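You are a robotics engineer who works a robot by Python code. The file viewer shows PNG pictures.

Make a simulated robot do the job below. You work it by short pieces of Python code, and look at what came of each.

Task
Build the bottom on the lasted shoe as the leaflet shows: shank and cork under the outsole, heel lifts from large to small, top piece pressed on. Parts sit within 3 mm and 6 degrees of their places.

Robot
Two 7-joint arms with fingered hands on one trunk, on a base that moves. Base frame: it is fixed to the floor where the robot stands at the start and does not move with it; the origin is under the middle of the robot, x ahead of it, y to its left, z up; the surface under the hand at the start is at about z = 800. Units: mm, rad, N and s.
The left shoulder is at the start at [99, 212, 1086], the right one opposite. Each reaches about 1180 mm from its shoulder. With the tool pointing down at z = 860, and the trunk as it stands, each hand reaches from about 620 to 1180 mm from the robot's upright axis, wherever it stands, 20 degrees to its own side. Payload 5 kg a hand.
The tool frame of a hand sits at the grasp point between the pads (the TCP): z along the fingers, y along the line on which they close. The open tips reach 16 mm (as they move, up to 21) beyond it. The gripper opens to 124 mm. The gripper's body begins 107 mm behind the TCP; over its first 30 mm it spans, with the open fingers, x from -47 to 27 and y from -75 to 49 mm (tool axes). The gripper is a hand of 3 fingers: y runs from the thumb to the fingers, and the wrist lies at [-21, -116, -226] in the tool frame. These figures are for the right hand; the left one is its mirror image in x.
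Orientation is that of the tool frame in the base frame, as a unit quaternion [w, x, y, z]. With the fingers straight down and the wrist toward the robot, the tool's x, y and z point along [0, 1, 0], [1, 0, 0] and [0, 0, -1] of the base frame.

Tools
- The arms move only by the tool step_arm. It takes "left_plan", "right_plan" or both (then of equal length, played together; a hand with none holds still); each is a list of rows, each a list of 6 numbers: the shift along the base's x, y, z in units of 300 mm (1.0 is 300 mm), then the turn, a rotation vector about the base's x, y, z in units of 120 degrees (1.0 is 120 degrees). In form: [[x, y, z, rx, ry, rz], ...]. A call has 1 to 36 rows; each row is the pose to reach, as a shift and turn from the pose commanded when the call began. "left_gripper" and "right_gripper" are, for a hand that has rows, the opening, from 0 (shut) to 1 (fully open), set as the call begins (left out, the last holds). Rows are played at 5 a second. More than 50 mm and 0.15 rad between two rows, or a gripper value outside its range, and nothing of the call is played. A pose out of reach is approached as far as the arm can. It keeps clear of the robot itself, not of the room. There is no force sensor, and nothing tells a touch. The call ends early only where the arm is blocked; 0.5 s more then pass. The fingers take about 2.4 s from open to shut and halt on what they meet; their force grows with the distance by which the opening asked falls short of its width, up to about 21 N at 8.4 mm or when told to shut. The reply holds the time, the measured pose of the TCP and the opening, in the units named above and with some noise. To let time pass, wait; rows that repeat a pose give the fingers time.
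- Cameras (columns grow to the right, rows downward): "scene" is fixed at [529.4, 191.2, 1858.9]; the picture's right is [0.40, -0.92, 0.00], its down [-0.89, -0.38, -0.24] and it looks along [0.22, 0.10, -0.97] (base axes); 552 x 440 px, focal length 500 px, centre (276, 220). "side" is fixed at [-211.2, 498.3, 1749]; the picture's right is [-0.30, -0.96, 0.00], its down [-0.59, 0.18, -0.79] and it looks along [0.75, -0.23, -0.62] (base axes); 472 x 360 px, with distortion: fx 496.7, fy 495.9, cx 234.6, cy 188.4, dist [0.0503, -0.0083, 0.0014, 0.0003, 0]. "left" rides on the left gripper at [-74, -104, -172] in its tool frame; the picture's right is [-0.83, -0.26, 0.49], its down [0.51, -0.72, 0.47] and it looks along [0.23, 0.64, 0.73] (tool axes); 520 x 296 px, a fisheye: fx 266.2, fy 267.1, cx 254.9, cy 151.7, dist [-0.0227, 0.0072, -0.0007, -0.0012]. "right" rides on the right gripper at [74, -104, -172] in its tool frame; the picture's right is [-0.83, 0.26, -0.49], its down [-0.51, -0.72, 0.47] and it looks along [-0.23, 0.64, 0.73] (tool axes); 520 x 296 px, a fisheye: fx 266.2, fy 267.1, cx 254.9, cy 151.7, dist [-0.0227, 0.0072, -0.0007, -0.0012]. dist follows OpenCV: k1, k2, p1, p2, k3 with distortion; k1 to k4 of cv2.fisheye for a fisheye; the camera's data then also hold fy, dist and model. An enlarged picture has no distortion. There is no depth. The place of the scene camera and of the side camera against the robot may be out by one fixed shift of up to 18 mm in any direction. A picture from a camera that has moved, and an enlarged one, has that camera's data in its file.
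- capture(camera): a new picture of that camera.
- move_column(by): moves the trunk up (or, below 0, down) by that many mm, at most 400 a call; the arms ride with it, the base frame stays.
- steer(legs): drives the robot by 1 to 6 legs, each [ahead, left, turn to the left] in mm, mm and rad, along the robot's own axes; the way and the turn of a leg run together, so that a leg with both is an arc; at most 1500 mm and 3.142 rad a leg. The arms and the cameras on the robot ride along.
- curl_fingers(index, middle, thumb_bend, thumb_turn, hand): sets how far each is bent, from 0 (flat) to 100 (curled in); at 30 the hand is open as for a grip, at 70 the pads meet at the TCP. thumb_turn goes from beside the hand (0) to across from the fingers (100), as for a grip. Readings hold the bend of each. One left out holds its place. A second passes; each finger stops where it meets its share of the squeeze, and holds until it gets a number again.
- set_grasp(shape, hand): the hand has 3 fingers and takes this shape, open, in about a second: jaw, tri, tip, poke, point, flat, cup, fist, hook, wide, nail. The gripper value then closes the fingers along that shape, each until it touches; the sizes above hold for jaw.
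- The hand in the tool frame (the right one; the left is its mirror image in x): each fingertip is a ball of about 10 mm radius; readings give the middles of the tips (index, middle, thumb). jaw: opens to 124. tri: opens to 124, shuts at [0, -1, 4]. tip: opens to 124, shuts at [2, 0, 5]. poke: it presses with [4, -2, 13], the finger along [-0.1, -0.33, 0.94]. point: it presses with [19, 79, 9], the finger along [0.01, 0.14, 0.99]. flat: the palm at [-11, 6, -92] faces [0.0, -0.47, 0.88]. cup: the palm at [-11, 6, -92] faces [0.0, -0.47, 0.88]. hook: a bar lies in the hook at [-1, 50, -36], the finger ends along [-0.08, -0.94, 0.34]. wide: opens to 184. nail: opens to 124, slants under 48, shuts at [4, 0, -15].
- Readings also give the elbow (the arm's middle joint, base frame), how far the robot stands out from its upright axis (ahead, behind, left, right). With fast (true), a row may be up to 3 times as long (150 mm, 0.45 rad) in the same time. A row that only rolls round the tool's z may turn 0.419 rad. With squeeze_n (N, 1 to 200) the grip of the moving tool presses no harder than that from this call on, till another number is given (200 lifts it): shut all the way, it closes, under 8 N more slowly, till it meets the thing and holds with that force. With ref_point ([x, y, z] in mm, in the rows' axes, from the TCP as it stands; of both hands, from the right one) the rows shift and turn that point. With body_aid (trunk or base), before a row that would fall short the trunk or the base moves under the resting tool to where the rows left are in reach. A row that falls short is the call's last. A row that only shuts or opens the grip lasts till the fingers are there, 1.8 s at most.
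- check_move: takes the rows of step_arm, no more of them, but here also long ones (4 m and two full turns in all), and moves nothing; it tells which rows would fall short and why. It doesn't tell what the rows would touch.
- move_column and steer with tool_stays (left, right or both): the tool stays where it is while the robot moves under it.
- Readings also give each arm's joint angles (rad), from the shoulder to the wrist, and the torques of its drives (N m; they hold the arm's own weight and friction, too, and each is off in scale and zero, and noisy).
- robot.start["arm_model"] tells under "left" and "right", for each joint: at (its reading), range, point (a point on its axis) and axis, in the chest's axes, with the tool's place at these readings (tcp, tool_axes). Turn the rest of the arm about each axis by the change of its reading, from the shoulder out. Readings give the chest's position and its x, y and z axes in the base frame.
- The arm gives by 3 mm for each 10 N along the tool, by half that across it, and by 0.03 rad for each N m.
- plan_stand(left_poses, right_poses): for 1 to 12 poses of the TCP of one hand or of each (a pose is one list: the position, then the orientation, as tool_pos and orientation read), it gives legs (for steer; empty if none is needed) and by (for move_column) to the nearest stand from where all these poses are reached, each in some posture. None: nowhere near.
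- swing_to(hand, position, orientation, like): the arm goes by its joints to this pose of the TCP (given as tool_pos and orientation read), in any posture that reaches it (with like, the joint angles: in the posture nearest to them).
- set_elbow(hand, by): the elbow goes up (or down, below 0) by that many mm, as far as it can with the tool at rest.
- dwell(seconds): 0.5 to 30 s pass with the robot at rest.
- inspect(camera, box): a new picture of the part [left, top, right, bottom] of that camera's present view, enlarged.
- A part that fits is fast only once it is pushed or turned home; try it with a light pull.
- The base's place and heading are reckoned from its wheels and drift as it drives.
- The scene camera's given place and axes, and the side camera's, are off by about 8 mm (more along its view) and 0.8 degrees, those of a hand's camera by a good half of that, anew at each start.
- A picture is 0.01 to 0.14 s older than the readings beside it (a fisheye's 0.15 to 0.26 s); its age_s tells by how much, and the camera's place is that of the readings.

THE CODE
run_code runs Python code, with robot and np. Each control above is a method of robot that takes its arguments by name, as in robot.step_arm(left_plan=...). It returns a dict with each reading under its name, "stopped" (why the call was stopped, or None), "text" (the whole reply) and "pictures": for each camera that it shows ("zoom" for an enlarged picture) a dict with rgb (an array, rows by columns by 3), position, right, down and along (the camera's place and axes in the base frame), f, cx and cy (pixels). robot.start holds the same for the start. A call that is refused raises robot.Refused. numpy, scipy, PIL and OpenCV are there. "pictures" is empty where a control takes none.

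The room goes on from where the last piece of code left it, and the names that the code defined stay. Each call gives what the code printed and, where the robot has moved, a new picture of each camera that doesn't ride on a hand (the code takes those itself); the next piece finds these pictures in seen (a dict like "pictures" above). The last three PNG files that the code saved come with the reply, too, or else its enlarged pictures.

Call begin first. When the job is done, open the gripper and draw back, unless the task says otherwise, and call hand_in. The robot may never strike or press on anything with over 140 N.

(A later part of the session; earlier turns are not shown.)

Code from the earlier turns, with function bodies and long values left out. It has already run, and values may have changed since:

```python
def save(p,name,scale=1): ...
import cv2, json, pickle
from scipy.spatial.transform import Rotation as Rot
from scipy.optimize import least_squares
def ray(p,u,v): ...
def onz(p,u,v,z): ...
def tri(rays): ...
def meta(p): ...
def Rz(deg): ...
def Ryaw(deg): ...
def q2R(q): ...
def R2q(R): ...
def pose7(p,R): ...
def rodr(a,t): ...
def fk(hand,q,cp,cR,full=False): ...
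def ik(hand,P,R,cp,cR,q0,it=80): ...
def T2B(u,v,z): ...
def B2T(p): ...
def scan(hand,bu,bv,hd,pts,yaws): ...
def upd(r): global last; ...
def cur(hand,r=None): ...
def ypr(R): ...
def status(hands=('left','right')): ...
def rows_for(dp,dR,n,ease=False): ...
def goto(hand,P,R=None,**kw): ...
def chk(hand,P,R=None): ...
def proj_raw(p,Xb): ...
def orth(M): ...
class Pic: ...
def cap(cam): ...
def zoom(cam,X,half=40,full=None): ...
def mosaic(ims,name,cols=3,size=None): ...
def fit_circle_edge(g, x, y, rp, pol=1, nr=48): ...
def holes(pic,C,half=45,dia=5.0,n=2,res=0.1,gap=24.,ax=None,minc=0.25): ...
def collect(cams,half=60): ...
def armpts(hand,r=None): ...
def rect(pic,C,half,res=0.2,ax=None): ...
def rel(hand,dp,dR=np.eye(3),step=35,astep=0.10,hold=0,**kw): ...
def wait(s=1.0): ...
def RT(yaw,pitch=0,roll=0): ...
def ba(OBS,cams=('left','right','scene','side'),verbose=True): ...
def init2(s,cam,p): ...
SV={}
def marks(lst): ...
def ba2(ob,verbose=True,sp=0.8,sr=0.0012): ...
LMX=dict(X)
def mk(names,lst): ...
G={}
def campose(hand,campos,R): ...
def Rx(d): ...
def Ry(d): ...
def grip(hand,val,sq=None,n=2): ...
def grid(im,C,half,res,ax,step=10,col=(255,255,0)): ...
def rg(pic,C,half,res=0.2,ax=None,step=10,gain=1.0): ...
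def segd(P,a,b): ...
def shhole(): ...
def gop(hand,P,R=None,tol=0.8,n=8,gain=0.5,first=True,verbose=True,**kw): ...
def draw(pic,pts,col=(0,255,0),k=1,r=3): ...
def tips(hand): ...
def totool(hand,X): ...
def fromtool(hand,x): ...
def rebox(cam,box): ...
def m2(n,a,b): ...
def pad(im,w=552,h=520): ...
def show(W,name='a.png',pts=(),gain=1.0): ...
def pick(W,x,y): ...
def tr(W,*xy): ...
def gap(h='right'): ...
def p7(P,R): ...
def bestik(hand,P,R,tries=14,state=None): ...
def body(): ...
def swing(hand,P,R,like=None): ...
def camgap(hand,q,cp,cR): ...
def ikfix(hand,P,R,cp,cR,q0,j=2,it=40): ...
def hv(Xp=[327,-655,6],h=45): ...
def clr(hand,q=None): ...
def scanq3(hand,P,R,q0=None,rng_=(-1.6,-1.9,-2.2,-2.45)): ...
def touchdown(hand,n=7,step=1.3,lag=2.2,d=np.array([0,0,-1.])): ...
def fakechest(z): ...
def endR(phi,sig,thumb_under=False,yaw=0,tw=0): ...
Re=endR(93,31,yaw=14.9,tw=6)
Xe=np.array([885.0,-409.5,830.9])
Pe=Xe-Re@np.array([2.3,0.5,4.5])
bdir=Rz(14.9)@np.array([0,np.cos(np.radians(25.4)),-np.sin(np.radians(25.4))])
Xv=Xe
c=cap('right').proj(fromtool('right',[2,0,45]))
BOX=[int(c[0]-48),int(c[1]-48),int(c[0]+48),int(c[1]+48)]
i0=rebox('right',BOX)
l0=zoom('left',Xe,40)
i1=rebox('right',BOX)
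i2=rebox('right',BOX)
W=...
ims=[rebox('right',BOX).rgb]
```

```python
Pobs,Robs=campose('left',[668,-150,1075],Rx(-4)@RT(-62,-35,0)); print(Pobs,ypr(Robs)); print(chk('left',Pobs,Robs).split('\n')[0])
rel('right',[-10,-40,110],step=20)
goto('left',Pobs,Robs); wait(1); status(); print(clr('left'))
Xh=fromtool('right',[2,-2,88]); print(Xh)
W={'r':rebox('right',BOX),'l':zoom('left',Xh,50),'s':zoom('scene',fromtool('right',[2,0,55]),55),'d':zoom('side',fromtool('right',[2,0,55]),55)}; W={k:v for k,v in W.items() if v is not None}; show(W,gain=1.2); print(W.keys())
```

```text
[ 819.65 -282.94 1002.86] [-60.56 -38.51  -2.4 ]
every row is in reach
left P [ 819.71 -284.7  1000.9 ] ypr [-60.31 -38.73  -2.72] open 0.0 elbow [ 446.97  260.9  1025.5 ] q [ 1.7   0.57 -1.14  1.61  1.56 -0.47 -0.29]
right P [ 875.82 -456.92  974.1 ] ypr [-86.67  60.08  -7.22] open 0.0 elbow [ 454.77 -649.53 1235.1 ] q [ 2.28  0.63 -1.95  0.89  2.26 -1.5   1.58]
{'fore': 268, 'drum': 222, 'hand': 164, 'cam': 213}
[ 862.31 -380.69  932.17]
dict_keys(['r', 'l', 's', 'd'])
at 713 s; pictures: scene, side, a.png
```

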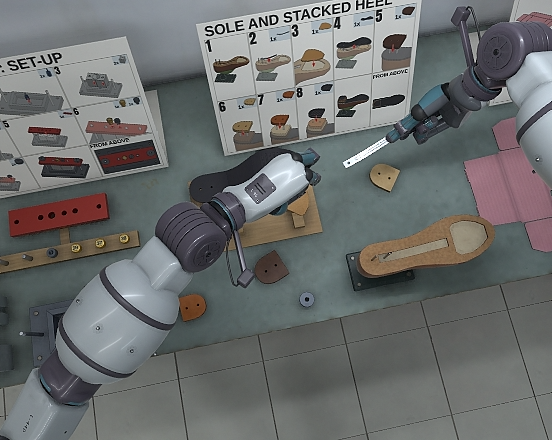

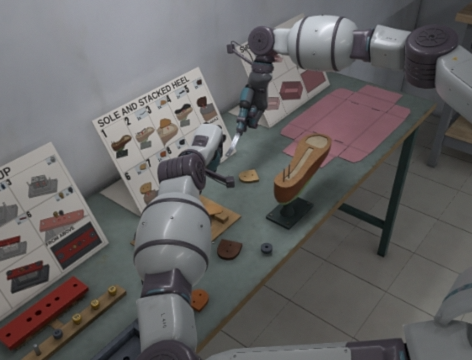

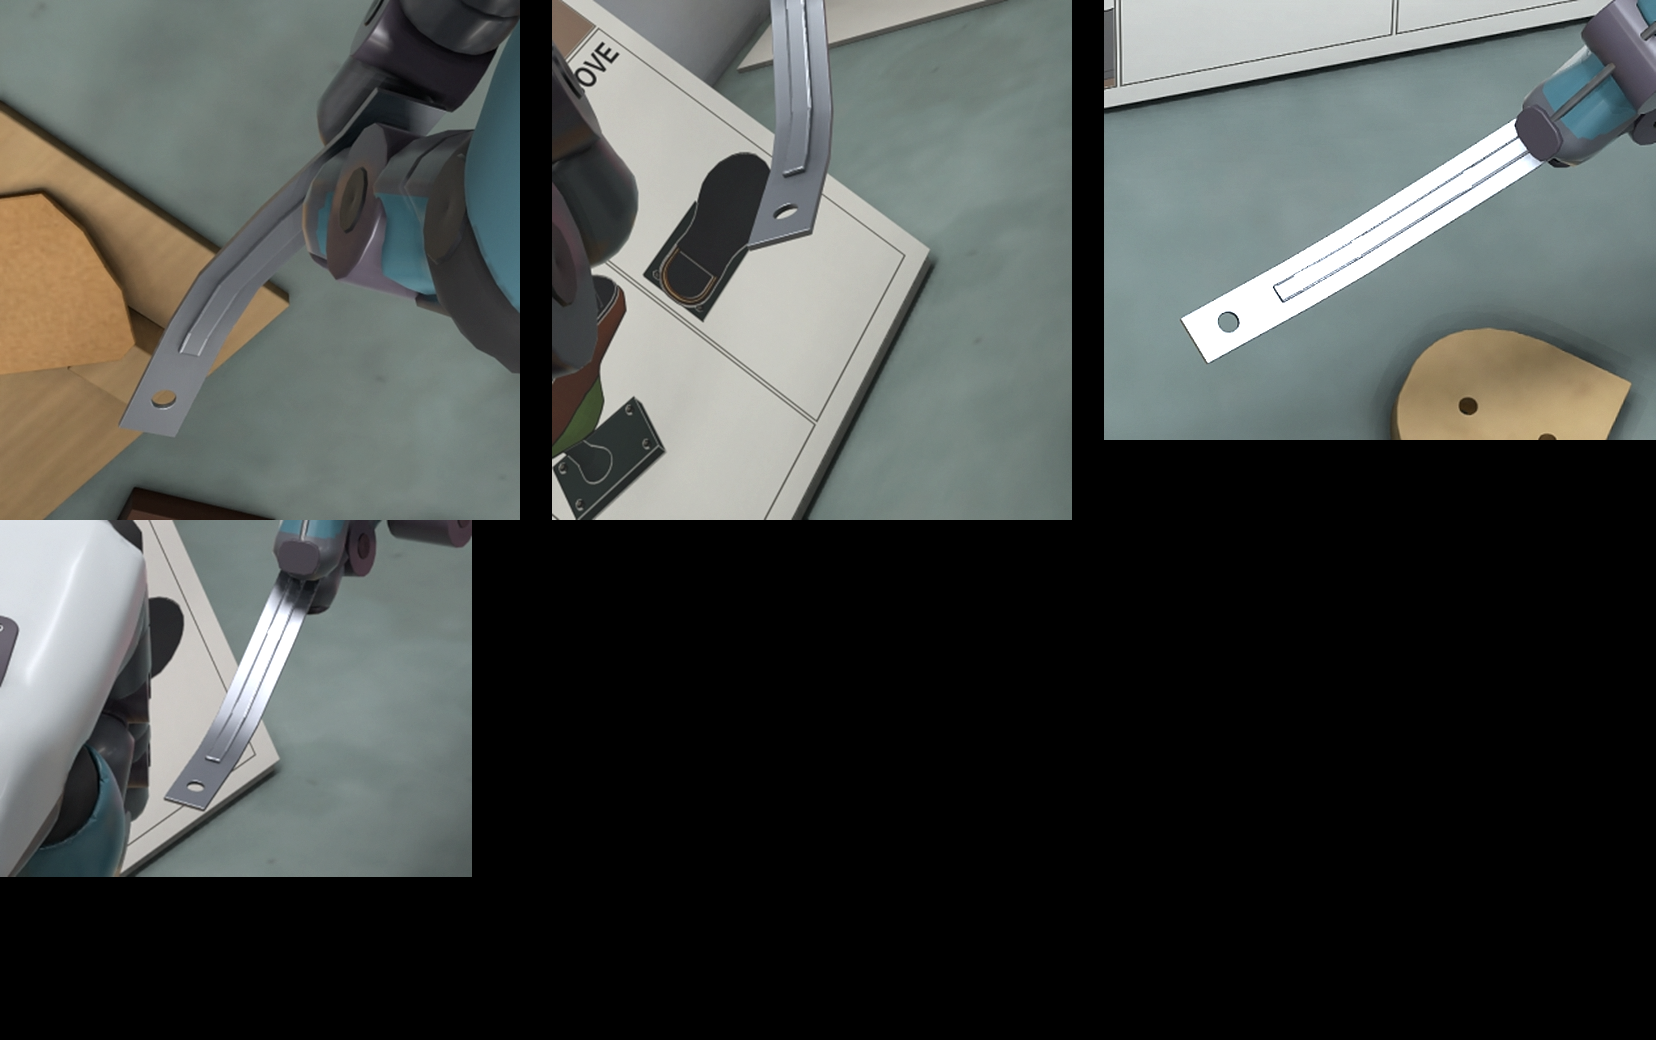

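```python
SH={'hole':(0,0,0),'hf':(6.3,9.8,0),'hn':(-6.3,9.8,0),'tf':(6.3,-105.8,36),'tn':(-6.3,-105.8,36),'rf':(2.5,-14.2,1.1),'rn':(-2.5,-14.2,1.1)}
def fitpose(model,obs,P0,R0_,fixed=(),sig=1.0):
    """obs: (name,(pic,u,v)); fixed: (Xworld,(pic,u,v)). hand cameras get a free shift (sig mm)"""
    cams=sorted(set(o[1][0].cam for o in list(obs)+list(fixed) if o[1][0].cam in('left','right')))
    def res(x,raw=False):
        R=Rot.from_rotvec(x[3:6]).as_matrix()@R0_; out=[]
        for n,(p,u,v) in list(obs)+list(fixed):
            X=x[:3]+R@np.array(model[n],float) if isinstance(n,str) else np.array(n,float)
            if p.cam in cams: k=6+3*cams.index(p.cam); X=X-x[k:k+3]
            o,Rc=p.pose(); out.append((p.proj(X)-[u,v])*((X-o)@Rc[:,2])/p.f)
        return np.array(out) if raw else np.r_[np.ravel(out)/0.2,x[6:]/sig]
    s=least_squares(res,np.r_[P0,0,0,0,np.zeros(3*len(cams))]); R=Rot.from_rotvec(s.x[3:6]).as_matrix()@R0_
    print('fit P',s.x[:3],'yaw,pitch,roll',Rot.from_matrix(R).as_euler('ZYX',degrees=True),'maxres %.2f'%np.abs(res(s.x,True)).max(),{c:s.x[6+3*i:9+3*i].round(1) for i,c in enumerate(cams)})
    return s.x[:3],R
def ob(W,lst): return [(n,pick(W,x,y)) for n,x,y in lst]
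o=ob(W,[('hole',163.5,399),('hf',119,425),('hn',175,436),('tf',378,87),('tn',446,110),('hole',785,211),('hf',748,247),('hn',811,229),('hole',1228.5,321.5),('hf',1181,319),('hn',1207,363),('rf',1273,287),('rn',1283,302),('hole',195.5,786),('hf',164,797),('hn',204,807)])
Ps,Rs=fitpose(SH,o,Xh,Rz(15)); Pt_,Rt_=cur('right'); inR=Rt_.T@Rs; inP=Rt_.T@(Ps-Pt_); print(inP)
PIN1=np.array([661.7,-364.9,982.3]); PIN2=np.array([661.45,-388.9,982.3]); YAWL=-0.55
def toolfor(P,R): 
    Rt=R@inR.T; return np.array(P)-Rt@inP,Rt
for tilt in (8,14):
    Pg,Rg=toolfor(PIN2+[0,0,8],Rz(YAWL)@Rx(-tilt)); print(Pg,ypr(Rg)); scanq3('right',Pg,Rg,None,(-1.9,))
    Pg,Rg=toolfor([661.45,-388.9,940],Rz(YAWL)@Rx(-tilt)); print(' low',Pg,[ (Pg+Rg@np.array(k)).round(1) for k in([3,9,5],[3,22,-14],[3,40,-45],[-13,40,-50],[0,48,-95])])
```

```text
fit P [ 851.42 -367.93  945.33] yaw,pitch,roll [17.78 -4.48  2.57] maxres 0.37 {'left': array([ 0.5,  0.8, -1.2]), 'right': array([-1.1, -0.7, -0. ])}
[ -7.41 -20.08  94.26]
[ 658.96 -474.19 1035.71] [-107.45   48.7    -9.7 ]
True [ 2.52  1.12 -1.9   1.81  1.97 -1.49  2.4 ] elbow [ 274. -807. 1265.] {'fore': 234, 'drum': 176, 'hand': 75, 'cam': 220} 110
 low [ 658.96 -474.19  985.41] [array([ 660.4, -476.6,  975.1]), array([ 656.7, -499.2,  977.7]), array([ 651.2, -534. ,  984.3]), array([ 635.3, -535. ,  989.3]), array([ 643.6, -576.3, 1011.1])]
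[ 659.01 -468.98 1044.37] [-105.74   42.93   -7.32]
True [ 2.55  1.08 -1.9   1.82  1.92 -1.55  2.47] elbow [ 288. -797. 1278.] {'fore': 243, 'drum': 193, 'hand': 92, 'cam': 236} 110
 low [ 659.01 -468.98  994.07] [array([ 660.5, -472.5,  984. ]), array([ 656.7, -494.6,  989. ]), array([ 651.3, -528.5,  999.2]), array([ 635.3, -529. , 1004.3]), array([ 643.7, -567.9, 1030.4])]
at 713 s; pictures: none, as the robot has not moved
```

```python
def partpose():
    Pt_,Rt_=cur('right'); return Pt_+Rt_@inP,Rt_@inR
Rsg=Rz(YAWL)@Rx(-10)
goto('right',*toolfor([835,-395,1015],Rz(10)@Rx(-4)),step=18,astep=0.05)
goto('right',*toolfor(PIN2+[0,0,30],Rsg),step=18,astep=0.05)
gop('right',*toolfor(PIN2+[0,0,9],Rsg),step=8,tol=1,n=3); status(['right']); print(partpose()[0])
def views(X,h=25,cams=('right','left','scene','side')):
    W={c:zoom(c,X,h) for c in cams}; return {k:v for k,v in W.items() if v is not None}
W=views(PIN2+[0,3,2],22); W['st']=zoom('scene',[661,-440,1000],60); W['rt']=rebox('right',BOX); show(W,gain=1.1,pts=[PIN1,PIN2])
```

```text
it 2 err [ 0.7   0.14 -0.96] [-0.13  0.26 -0.31]
right P [ 659.67 -472.41 1038.7 ] ypr [-107.35   46.58   -9.16] open 0.0 elbow [ 279.37 -801.27 1283.  ] q [ 2.58  1.09 -1.96  1.81  1.98 -1.49  2.42]
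[ 662.38 -388.88  990.14]
at 721 s; pictures: scene, side, a.png
```

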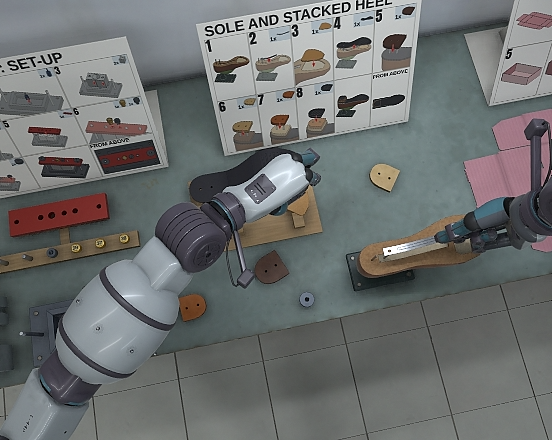

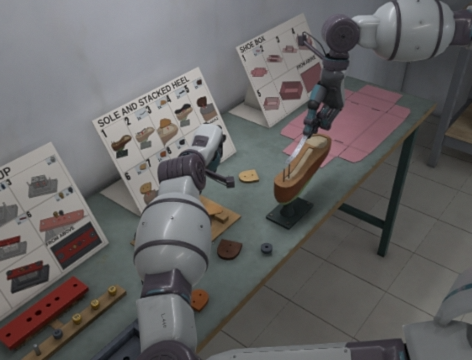

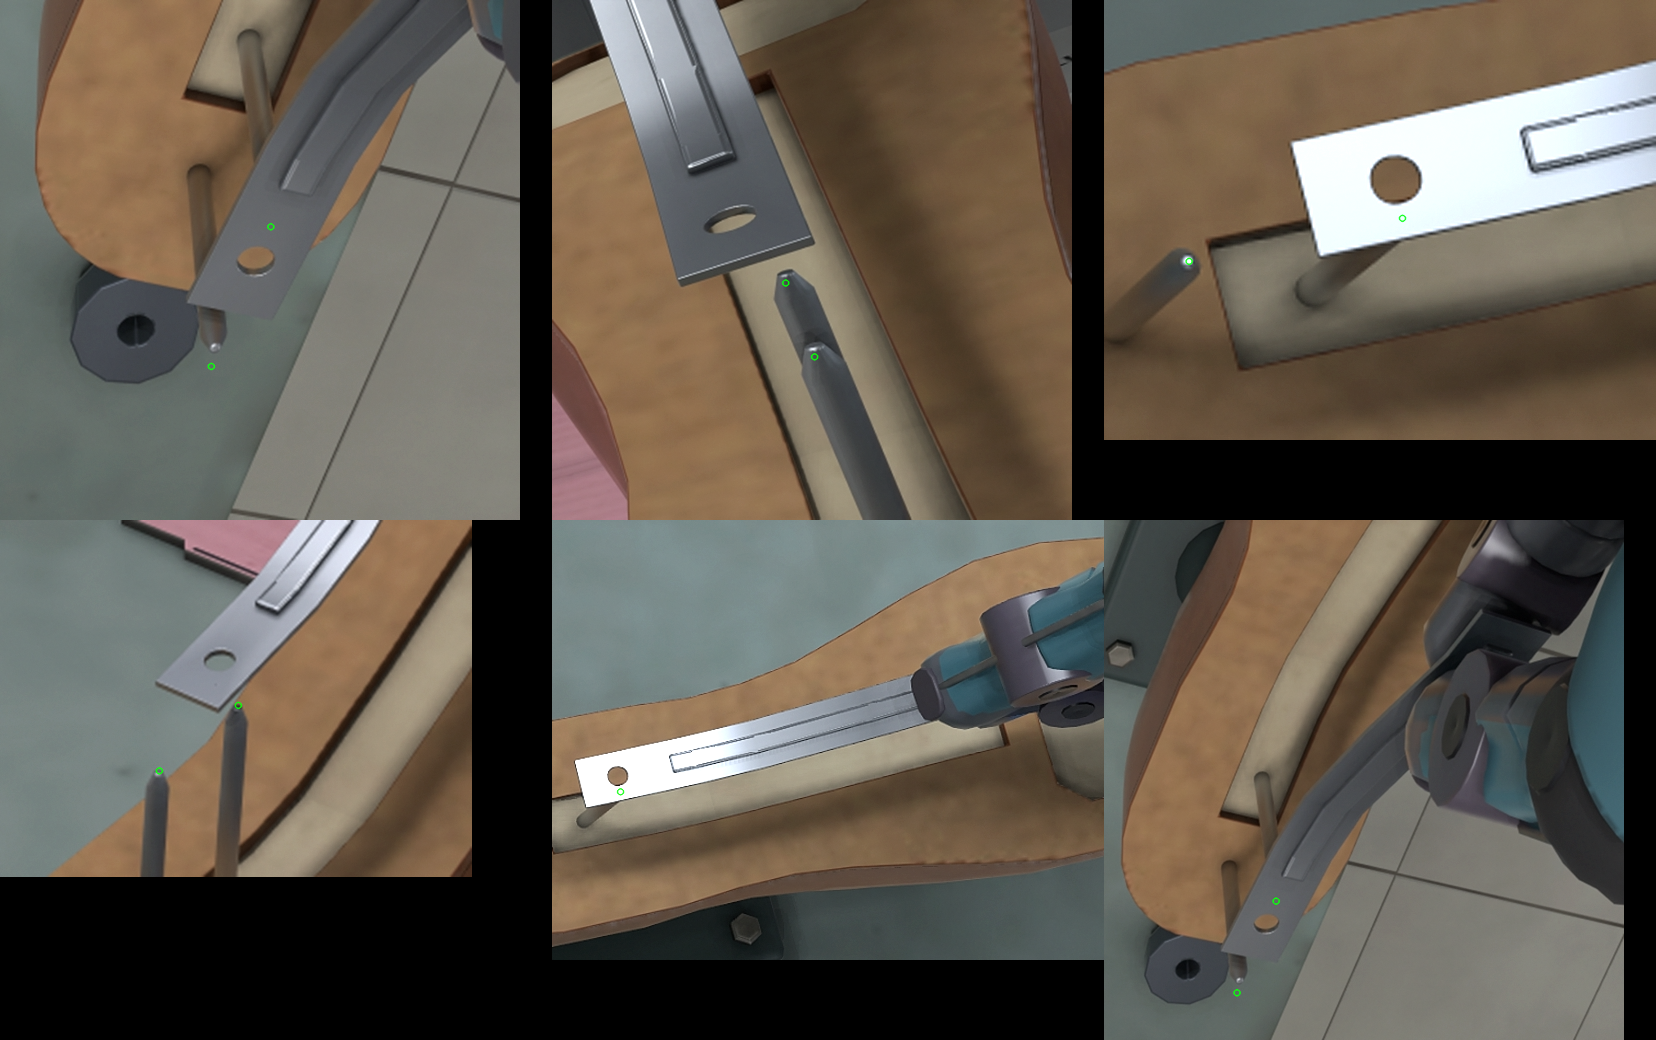

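```python
print(tr(W,(1395.5,179.5),(219.5,659)))
def findhole(pic,C,dia=5.3,ch=2,half=9,res=0.05,ax=None):
    im,back=rect(pic,C,half,res,ax); g=im[...,ch].astype(np.float32); rp=dia/2/res
    k=int(rp*1.7); yy,xx=np.mgrid[-k:k+1,-k:k+1]; rr_=np.hypot(xx,yy)
    inn=cv2.filter2D(g,-1,((rr_<rp*.9)/(rr_<rp*.9).sum()).astype(np.float32)); outs=[]
    for a in range(6):
        m=(rr_>rp*1.1)&(rr_<rp*1.6)&((np.floor((np.arctan2(yy,xx)+np.pi)/(2*np.pi)*6)%6)==a); outs.append(cv2.filter2D(g,-1,(m/m.sum()).astype(np.float32)))
    sc=np.min(outs,0)-inn; sc[:k]=sc[-k:]=-999; sc[:,:k]=sc[:,-k:]=-999
    y,x=np.unravel_index(sc.argmax(),sc.shape); x,y,r_,e=fit_circle_edge(g,x,y,rp)
    return pic.proj(back(x,y)),2*r_*res,e*res
def shank_hole(X0):
    rays=[];info=[]
    for c in('scene','side'):
        p=zoom(c,X0,20); uv,dia,e=findhole(p,X0,half=11); rays.append(p.ray(*uv)); info+=[round(dia,2),round(e,2)]
    X,e=tri(rays); print('hole-pin2',X-PIN2,'res %.2f'%e[0],info); return X
Xh=shank_hole(PIN2+[2,1,7])
for it in range(7):
    d=PIN2+[0,0,4.0]-Xh
    if np.hypot(*d[:2])<0.5 and abs(d[2])<1.3: break
    d*=0.8 if it==0 else 0.6
    rel('right',d,step=2,hold=1); wait(.5); Xh=shank_hole(Xh+d)
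W=views(PIN2+[0,3,2],20,('left','scene','side')); show(W,gain=1.0)
```

```text
(array([ 664.42, -386.77,  991.83]), array([0.01, 0.01]))
hole-pin2 [3.07 2.05 9.15] res 0.03 [np.float64(5.51), 0.06, np.float64(5.79), 0.19]
hole-pin2 [ 0.77 -0.53  4.9 ] res 0.01 [np.float64(5.49), 0.05, np.float64(5.83), 0.19]
hole-pin2 [-0.22 -0.29  3.89] res 0.01 [np.float64(5.5), 0.05, np.float64(5.78), 0.2]
at 724 s; pictures: scene, side, a.png
```

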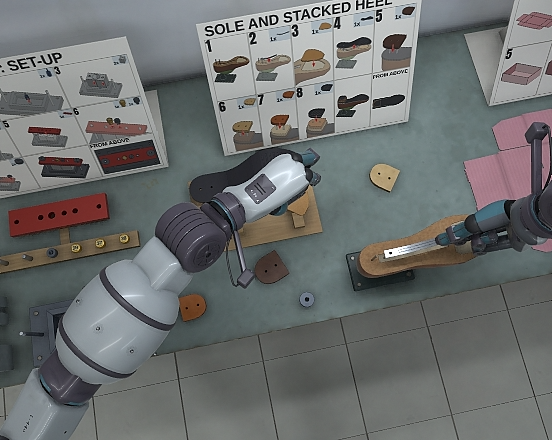

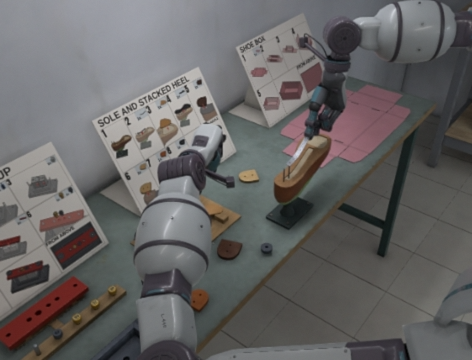

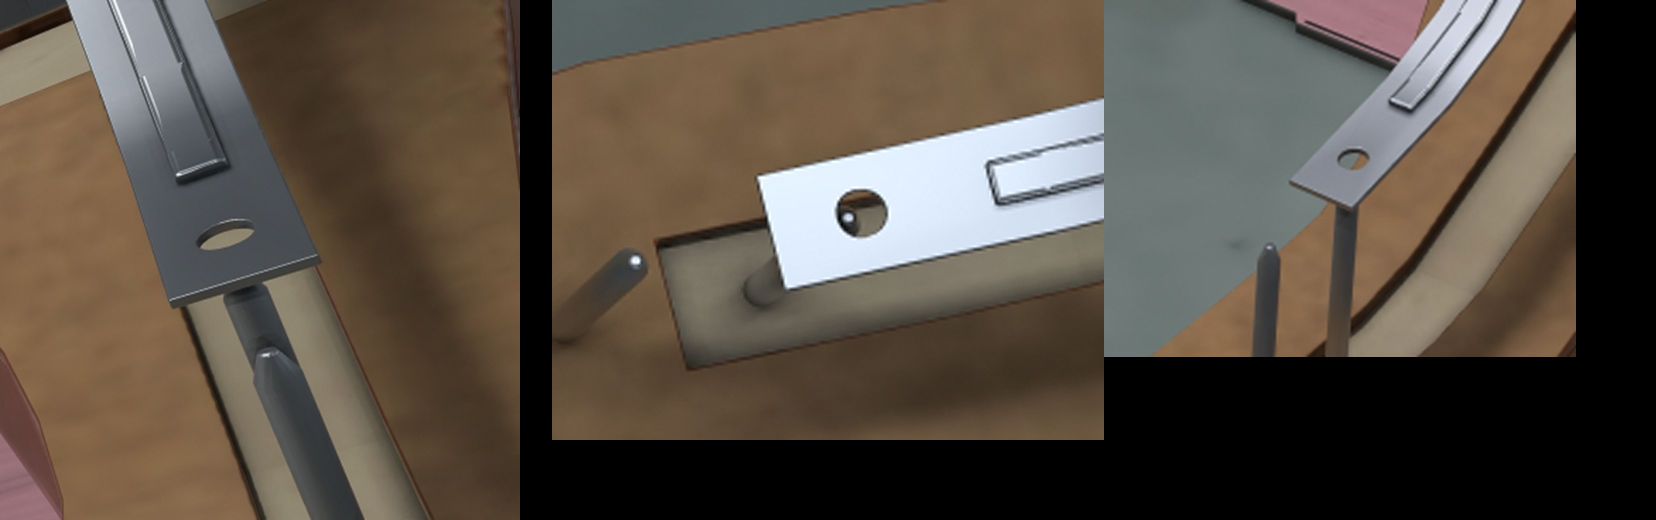

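```python
rel('right',[0.2,0.3,-8],step=2); wait(.5); print(cur('right')[0],gap())
W=views(PIN2+[0,3,-4],20,('left','scene','side')); show(W,gain=1.0)
```

```text
[ 656.09 -472.51 1026.3 ] (17.15, [[3.4, 8.9, 5.5], [-13.2, -3.0, -70.5], [-0.2, -7.6, 2.5]], [69.0, 100.0, 70.0, 100.0])
at 726 s; pictures: scene, side, a.png
```

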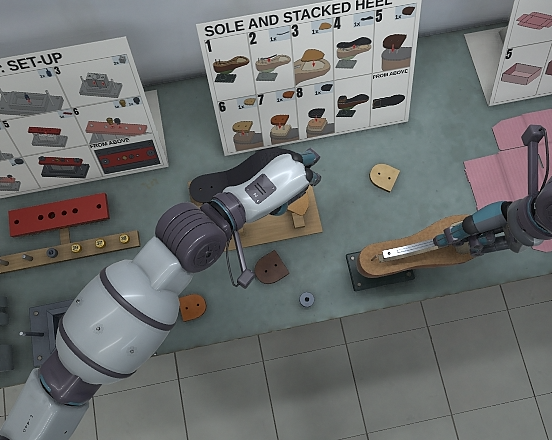

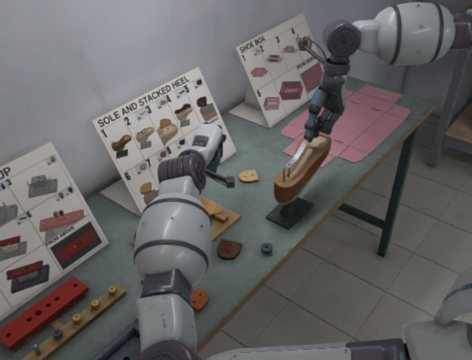

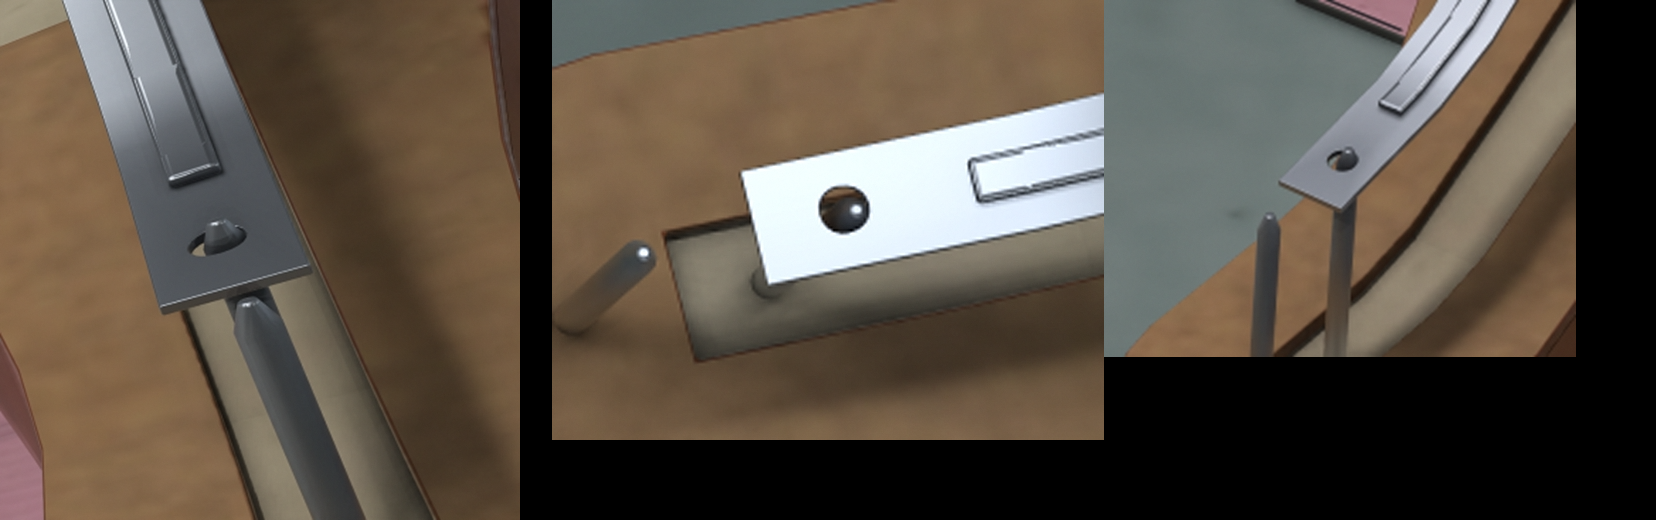

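```python
def rot_about(hand,X,dR,shift=(0,0,0),**kw):
    P,R=cur(hand); return rel(hand,np.array(X)+dR@(P-np.array(X))-P+np.array(shift,float),dR,**kw)
rel('right',[0,0,-8],step=2.5)
rot_about('right',[661.45,-388.9,971],Rz(1.0)@Rx(-3.5),[0,0,-12],step=2.5); wait(.5); print(cur('right')[0],gap(),tips('right')[0])
W=views([661,-390,962],24,('left','scene','side')); W['st']=zoom('scene',[661,-440,975],60); W['dt']=zoom('side',[661,-450,985],55); W['rt']=rebox('right',BOX); show(W,gain=1.0)
```

```text
[ 656.85 -469.27 1010.9 ] (17.15, [[3.4, 8.9, 5.5], [-13.2, -3.0, -70.5], [-0.2, -7.6, 2.5]], [69.0, 100.0, 70.0, 100.0]) [ 658.75 -472.27 1000.49]
at 729 s; pictures: scene, side, a.png
```

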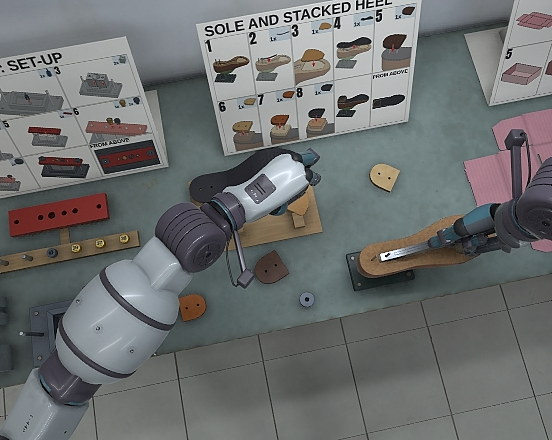

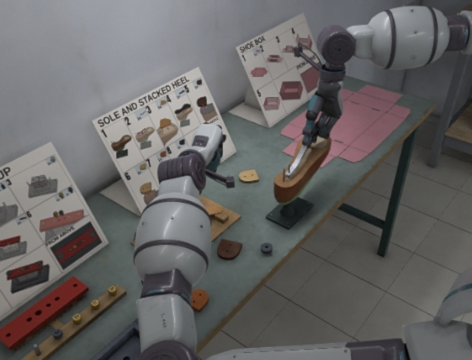

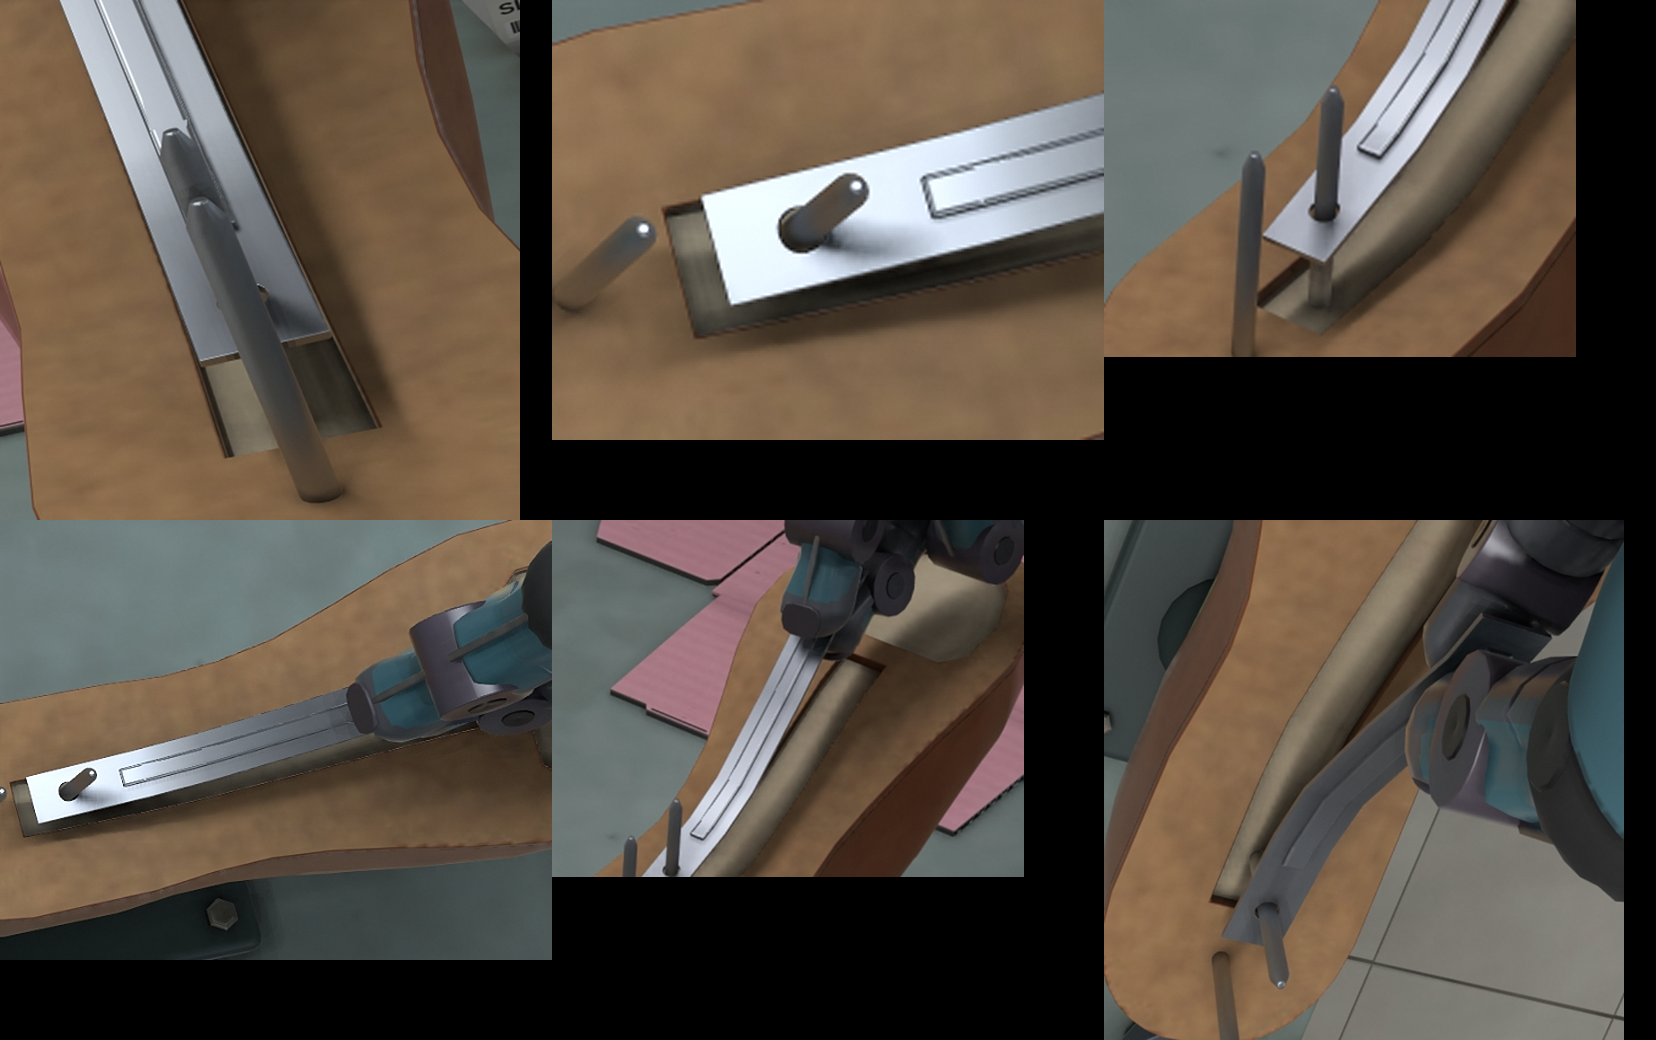

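```python
o=ob(W,[('hf',199,362),('hn',331,334),('hf',702,196),('hn',731,305),('rf',922,177),('rn',932,217),('hf',1263,236),('hn',1326,261),('hf',1221,936),('hn',1274,947),('tf',1481,609),('tn',1553,632)])
fx=[(LMX['sA'],pick(W,226,459)),(LMX['sB'],pick(W,381,428)),(PIN1,pick(W,201,200)),(PIN2,pick(W,173,129)),(PIN2,pick(W,1281,988)),(LMX['sA'],pick(W,1210,902)),(LMX['base1'],pick(W,1221,960))]
Ps,Rs=fitpose(SH,o,PIN2-[0,0,25],Rx(-13),fx); print('toe centre',Ps+Rs@np.array([0,-105.8,36]))
# edge points near the pinch: scene x side
def edge_u(pic,xy,Ps,Rs):
    out=[]
    for x,y in xy:
        o_,d_=pic.ray(x+.5,y+.5); n=Rs@np.array([0,np.sin(np.radians(25.4)),np.cos(np.radians(25.4))]); Q=Ps+Rs@np.array([0,-34.5,3.5]); out.append(o_+d_*((Q-o_)@n)/(d_@n))
    return np.array(out)
print(edge_u(W['st'],[(345,688-520),(355,738-520)],Ps,Rs), edge_u(W['dt'],[(789-552,637-520),(822-552,655-520)],Ps,Rs))
```

```text
fit P [ 661.5  -388.66  955.64] yaw,pitch,roll [  0.02  -0.5  -14.21] maxres 0.40 {'left': array([ 0.7,  1.3, -1.1]), 'right': array([-0.4, -0.4, -0.5])}
toe centre [ 661.   -482.39 1016.51]
[[ 667.51 -454.54  995.11]
 [ 654.57 -453.67  994.27]] [[ 667.92 -459.99  999.62]
 [ 655.36 -458.92  998.62]]
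at 729 s; pictures: none, as the robot has not moved
```

```python
rel('right',[-0.3,0,-14.5],step=2.5); wait(.5); print(cur('right')[0],tips('right')[0]); ims=[zoom('side',[661,-440,965],60).rgb]
rel('right',[0,0,1.5],right_gripper=0.05,hold=4); wait(.5); print(gap(),tips('right')[0]); ims.append(zoom('side',[661,-440,965],60).rgb)
rel('right',[0,-14,2],step=2.5); wait(.5); print(tips('right')[0]); ims.append(zoom('side',[661,-440,965],60).rgb)
ims.append(zoom('scene',[661,-440,965],60).rgb[40:397,40:512]); ims.append(zoom('left',[661,-440,965],35).rgb[80:437,24:496])
mosaic(ims,'a.png',3)
```

```text
[ 657.81 -470.17  998.5 ] [ 659.71 -473.17  988.09]
(25.63, [[2.5, 13.2, 5.2], [-13.2, -3.0, -70.5], [-0.3, -12.2, 3.2]], [67.0, 100.0, 69.0, 100.0]) [ 657.74 -476.07  985.94]
[ 658.76 -488.72  988.99]
at 734 s; pictures: scene, side, a.png
```

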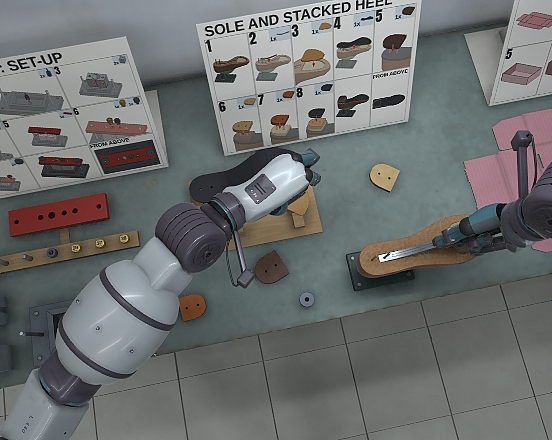

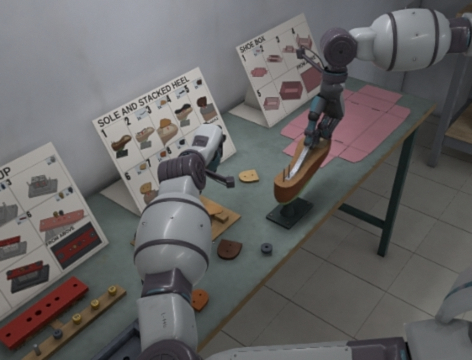

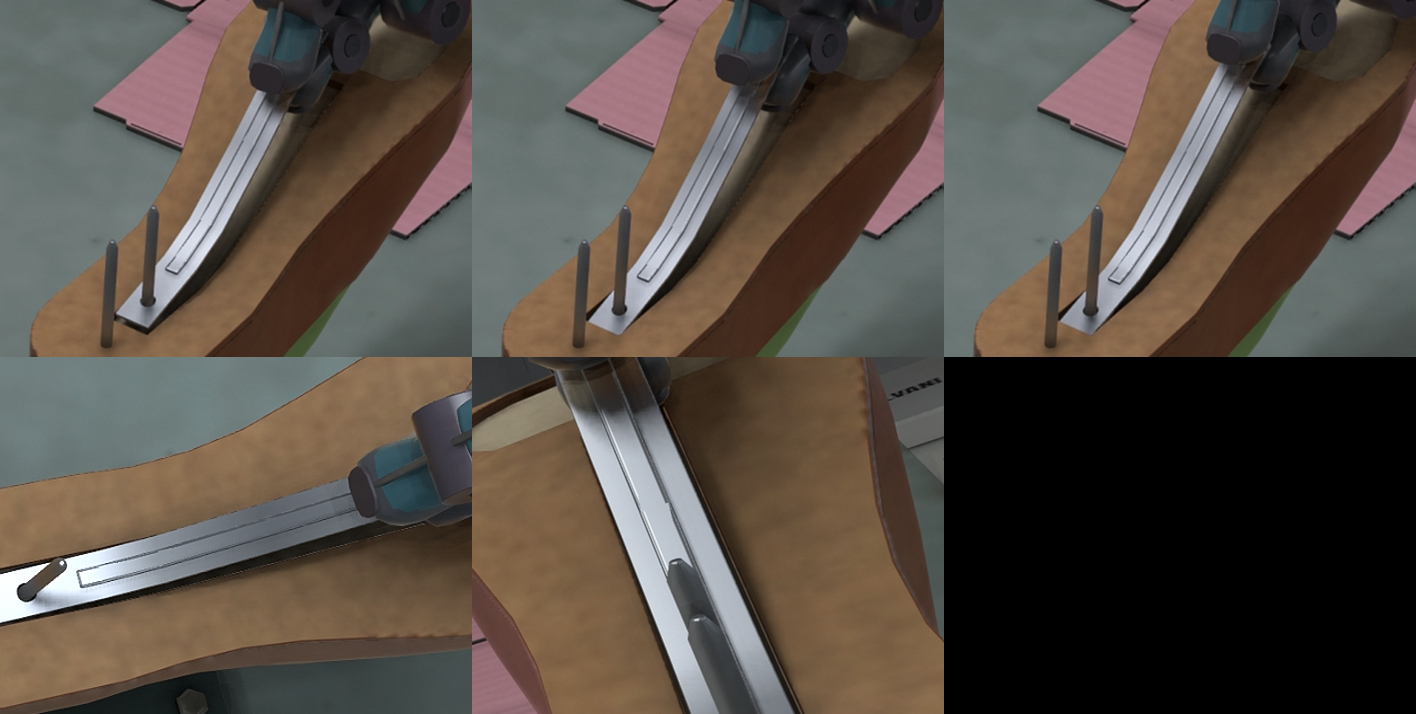

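```python
rel('right',[0.5,-24,3],step=2); wait(.5); print(tips('right')[0])
rel('right',[0,-25,45],step=15); wait(.5)
W={'s':zoom('scene',[661,-437,960],68),'d':zoom('side',[661,-437,960],60),'l':zoom('left',[661,-437,955],45)}; show(W)
```

```text
[ 659.59 -513.39  991.2 ]
at 740 s; pictures: scene, side, a.png
```

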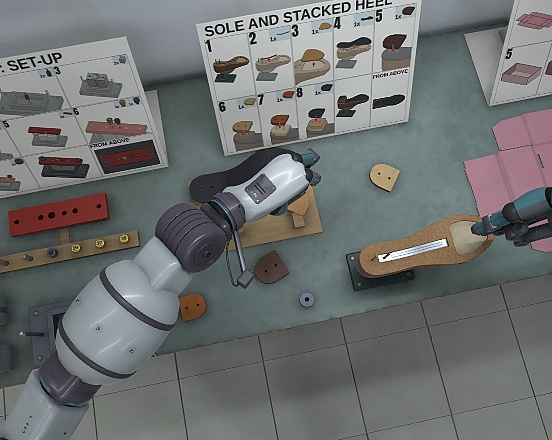

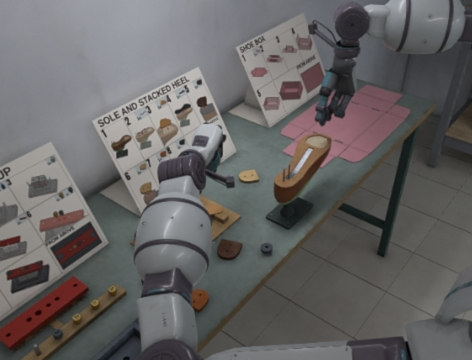

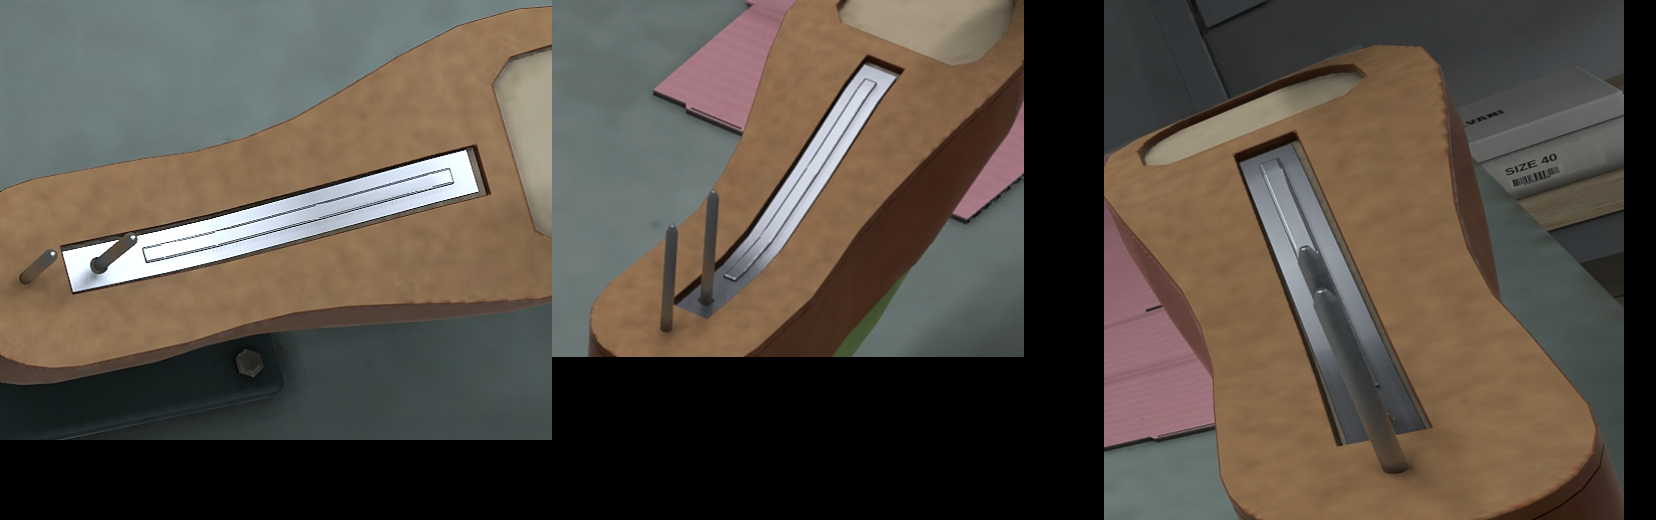

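```python
goto('left',[760,-130,1040],RT(-55,-15,0)); goto('left',[790,-60,930],RT(-62,-5,0)); wait(.5)
Xc=np.array([832,-265,818.]); Wl=zoom('left',Xc,50)
goto('left',[740,-20,1050],RT(-50,-5,0)); goto('left',[560,260,1120],RT(-40))
goto('right',[720,-480,1130],RT(0),astep=0.09); goto('right',[850,-400,1000],RT(10,5,0)); wait(.5); status(); print(clr('right'))
Wr=zoom('right',Xc,50)
goto('right',[760,-520,1120],RT(10,0,0)); wait(.5)
W={'s':zoom('scene',Xc,45),'d':zoom('side',Xc,42),'l':Wl,'r':Wr,'old':SV['cork','scene'],'pocket':zoom('scene',[662,-537,977],40)}; show(W)
```

```text
left P [ 559.29  259.26 1120.9 ] ypr [-40.08  -0.01  -0.16] open 0.0 elbow [  96.61  510.5  1200.4 ] q [ 1.96  1.56 -1.06  2.    1.87 -1.27 -0.22]
right P [ 849.71 -400.01 1001.  ] ypr [10.18  4.96  0.28] open 6.7 elbow [ 405.69 -704.39 1279.6 ] q [ 2.39  0.77 -1.89  1.54  1.45 -0.99  0.66]
{'fore': 189, 'drum': 172, 'hand': 167, 'cam': 199}
at 759 s; pictures: scene, side, a.png
```

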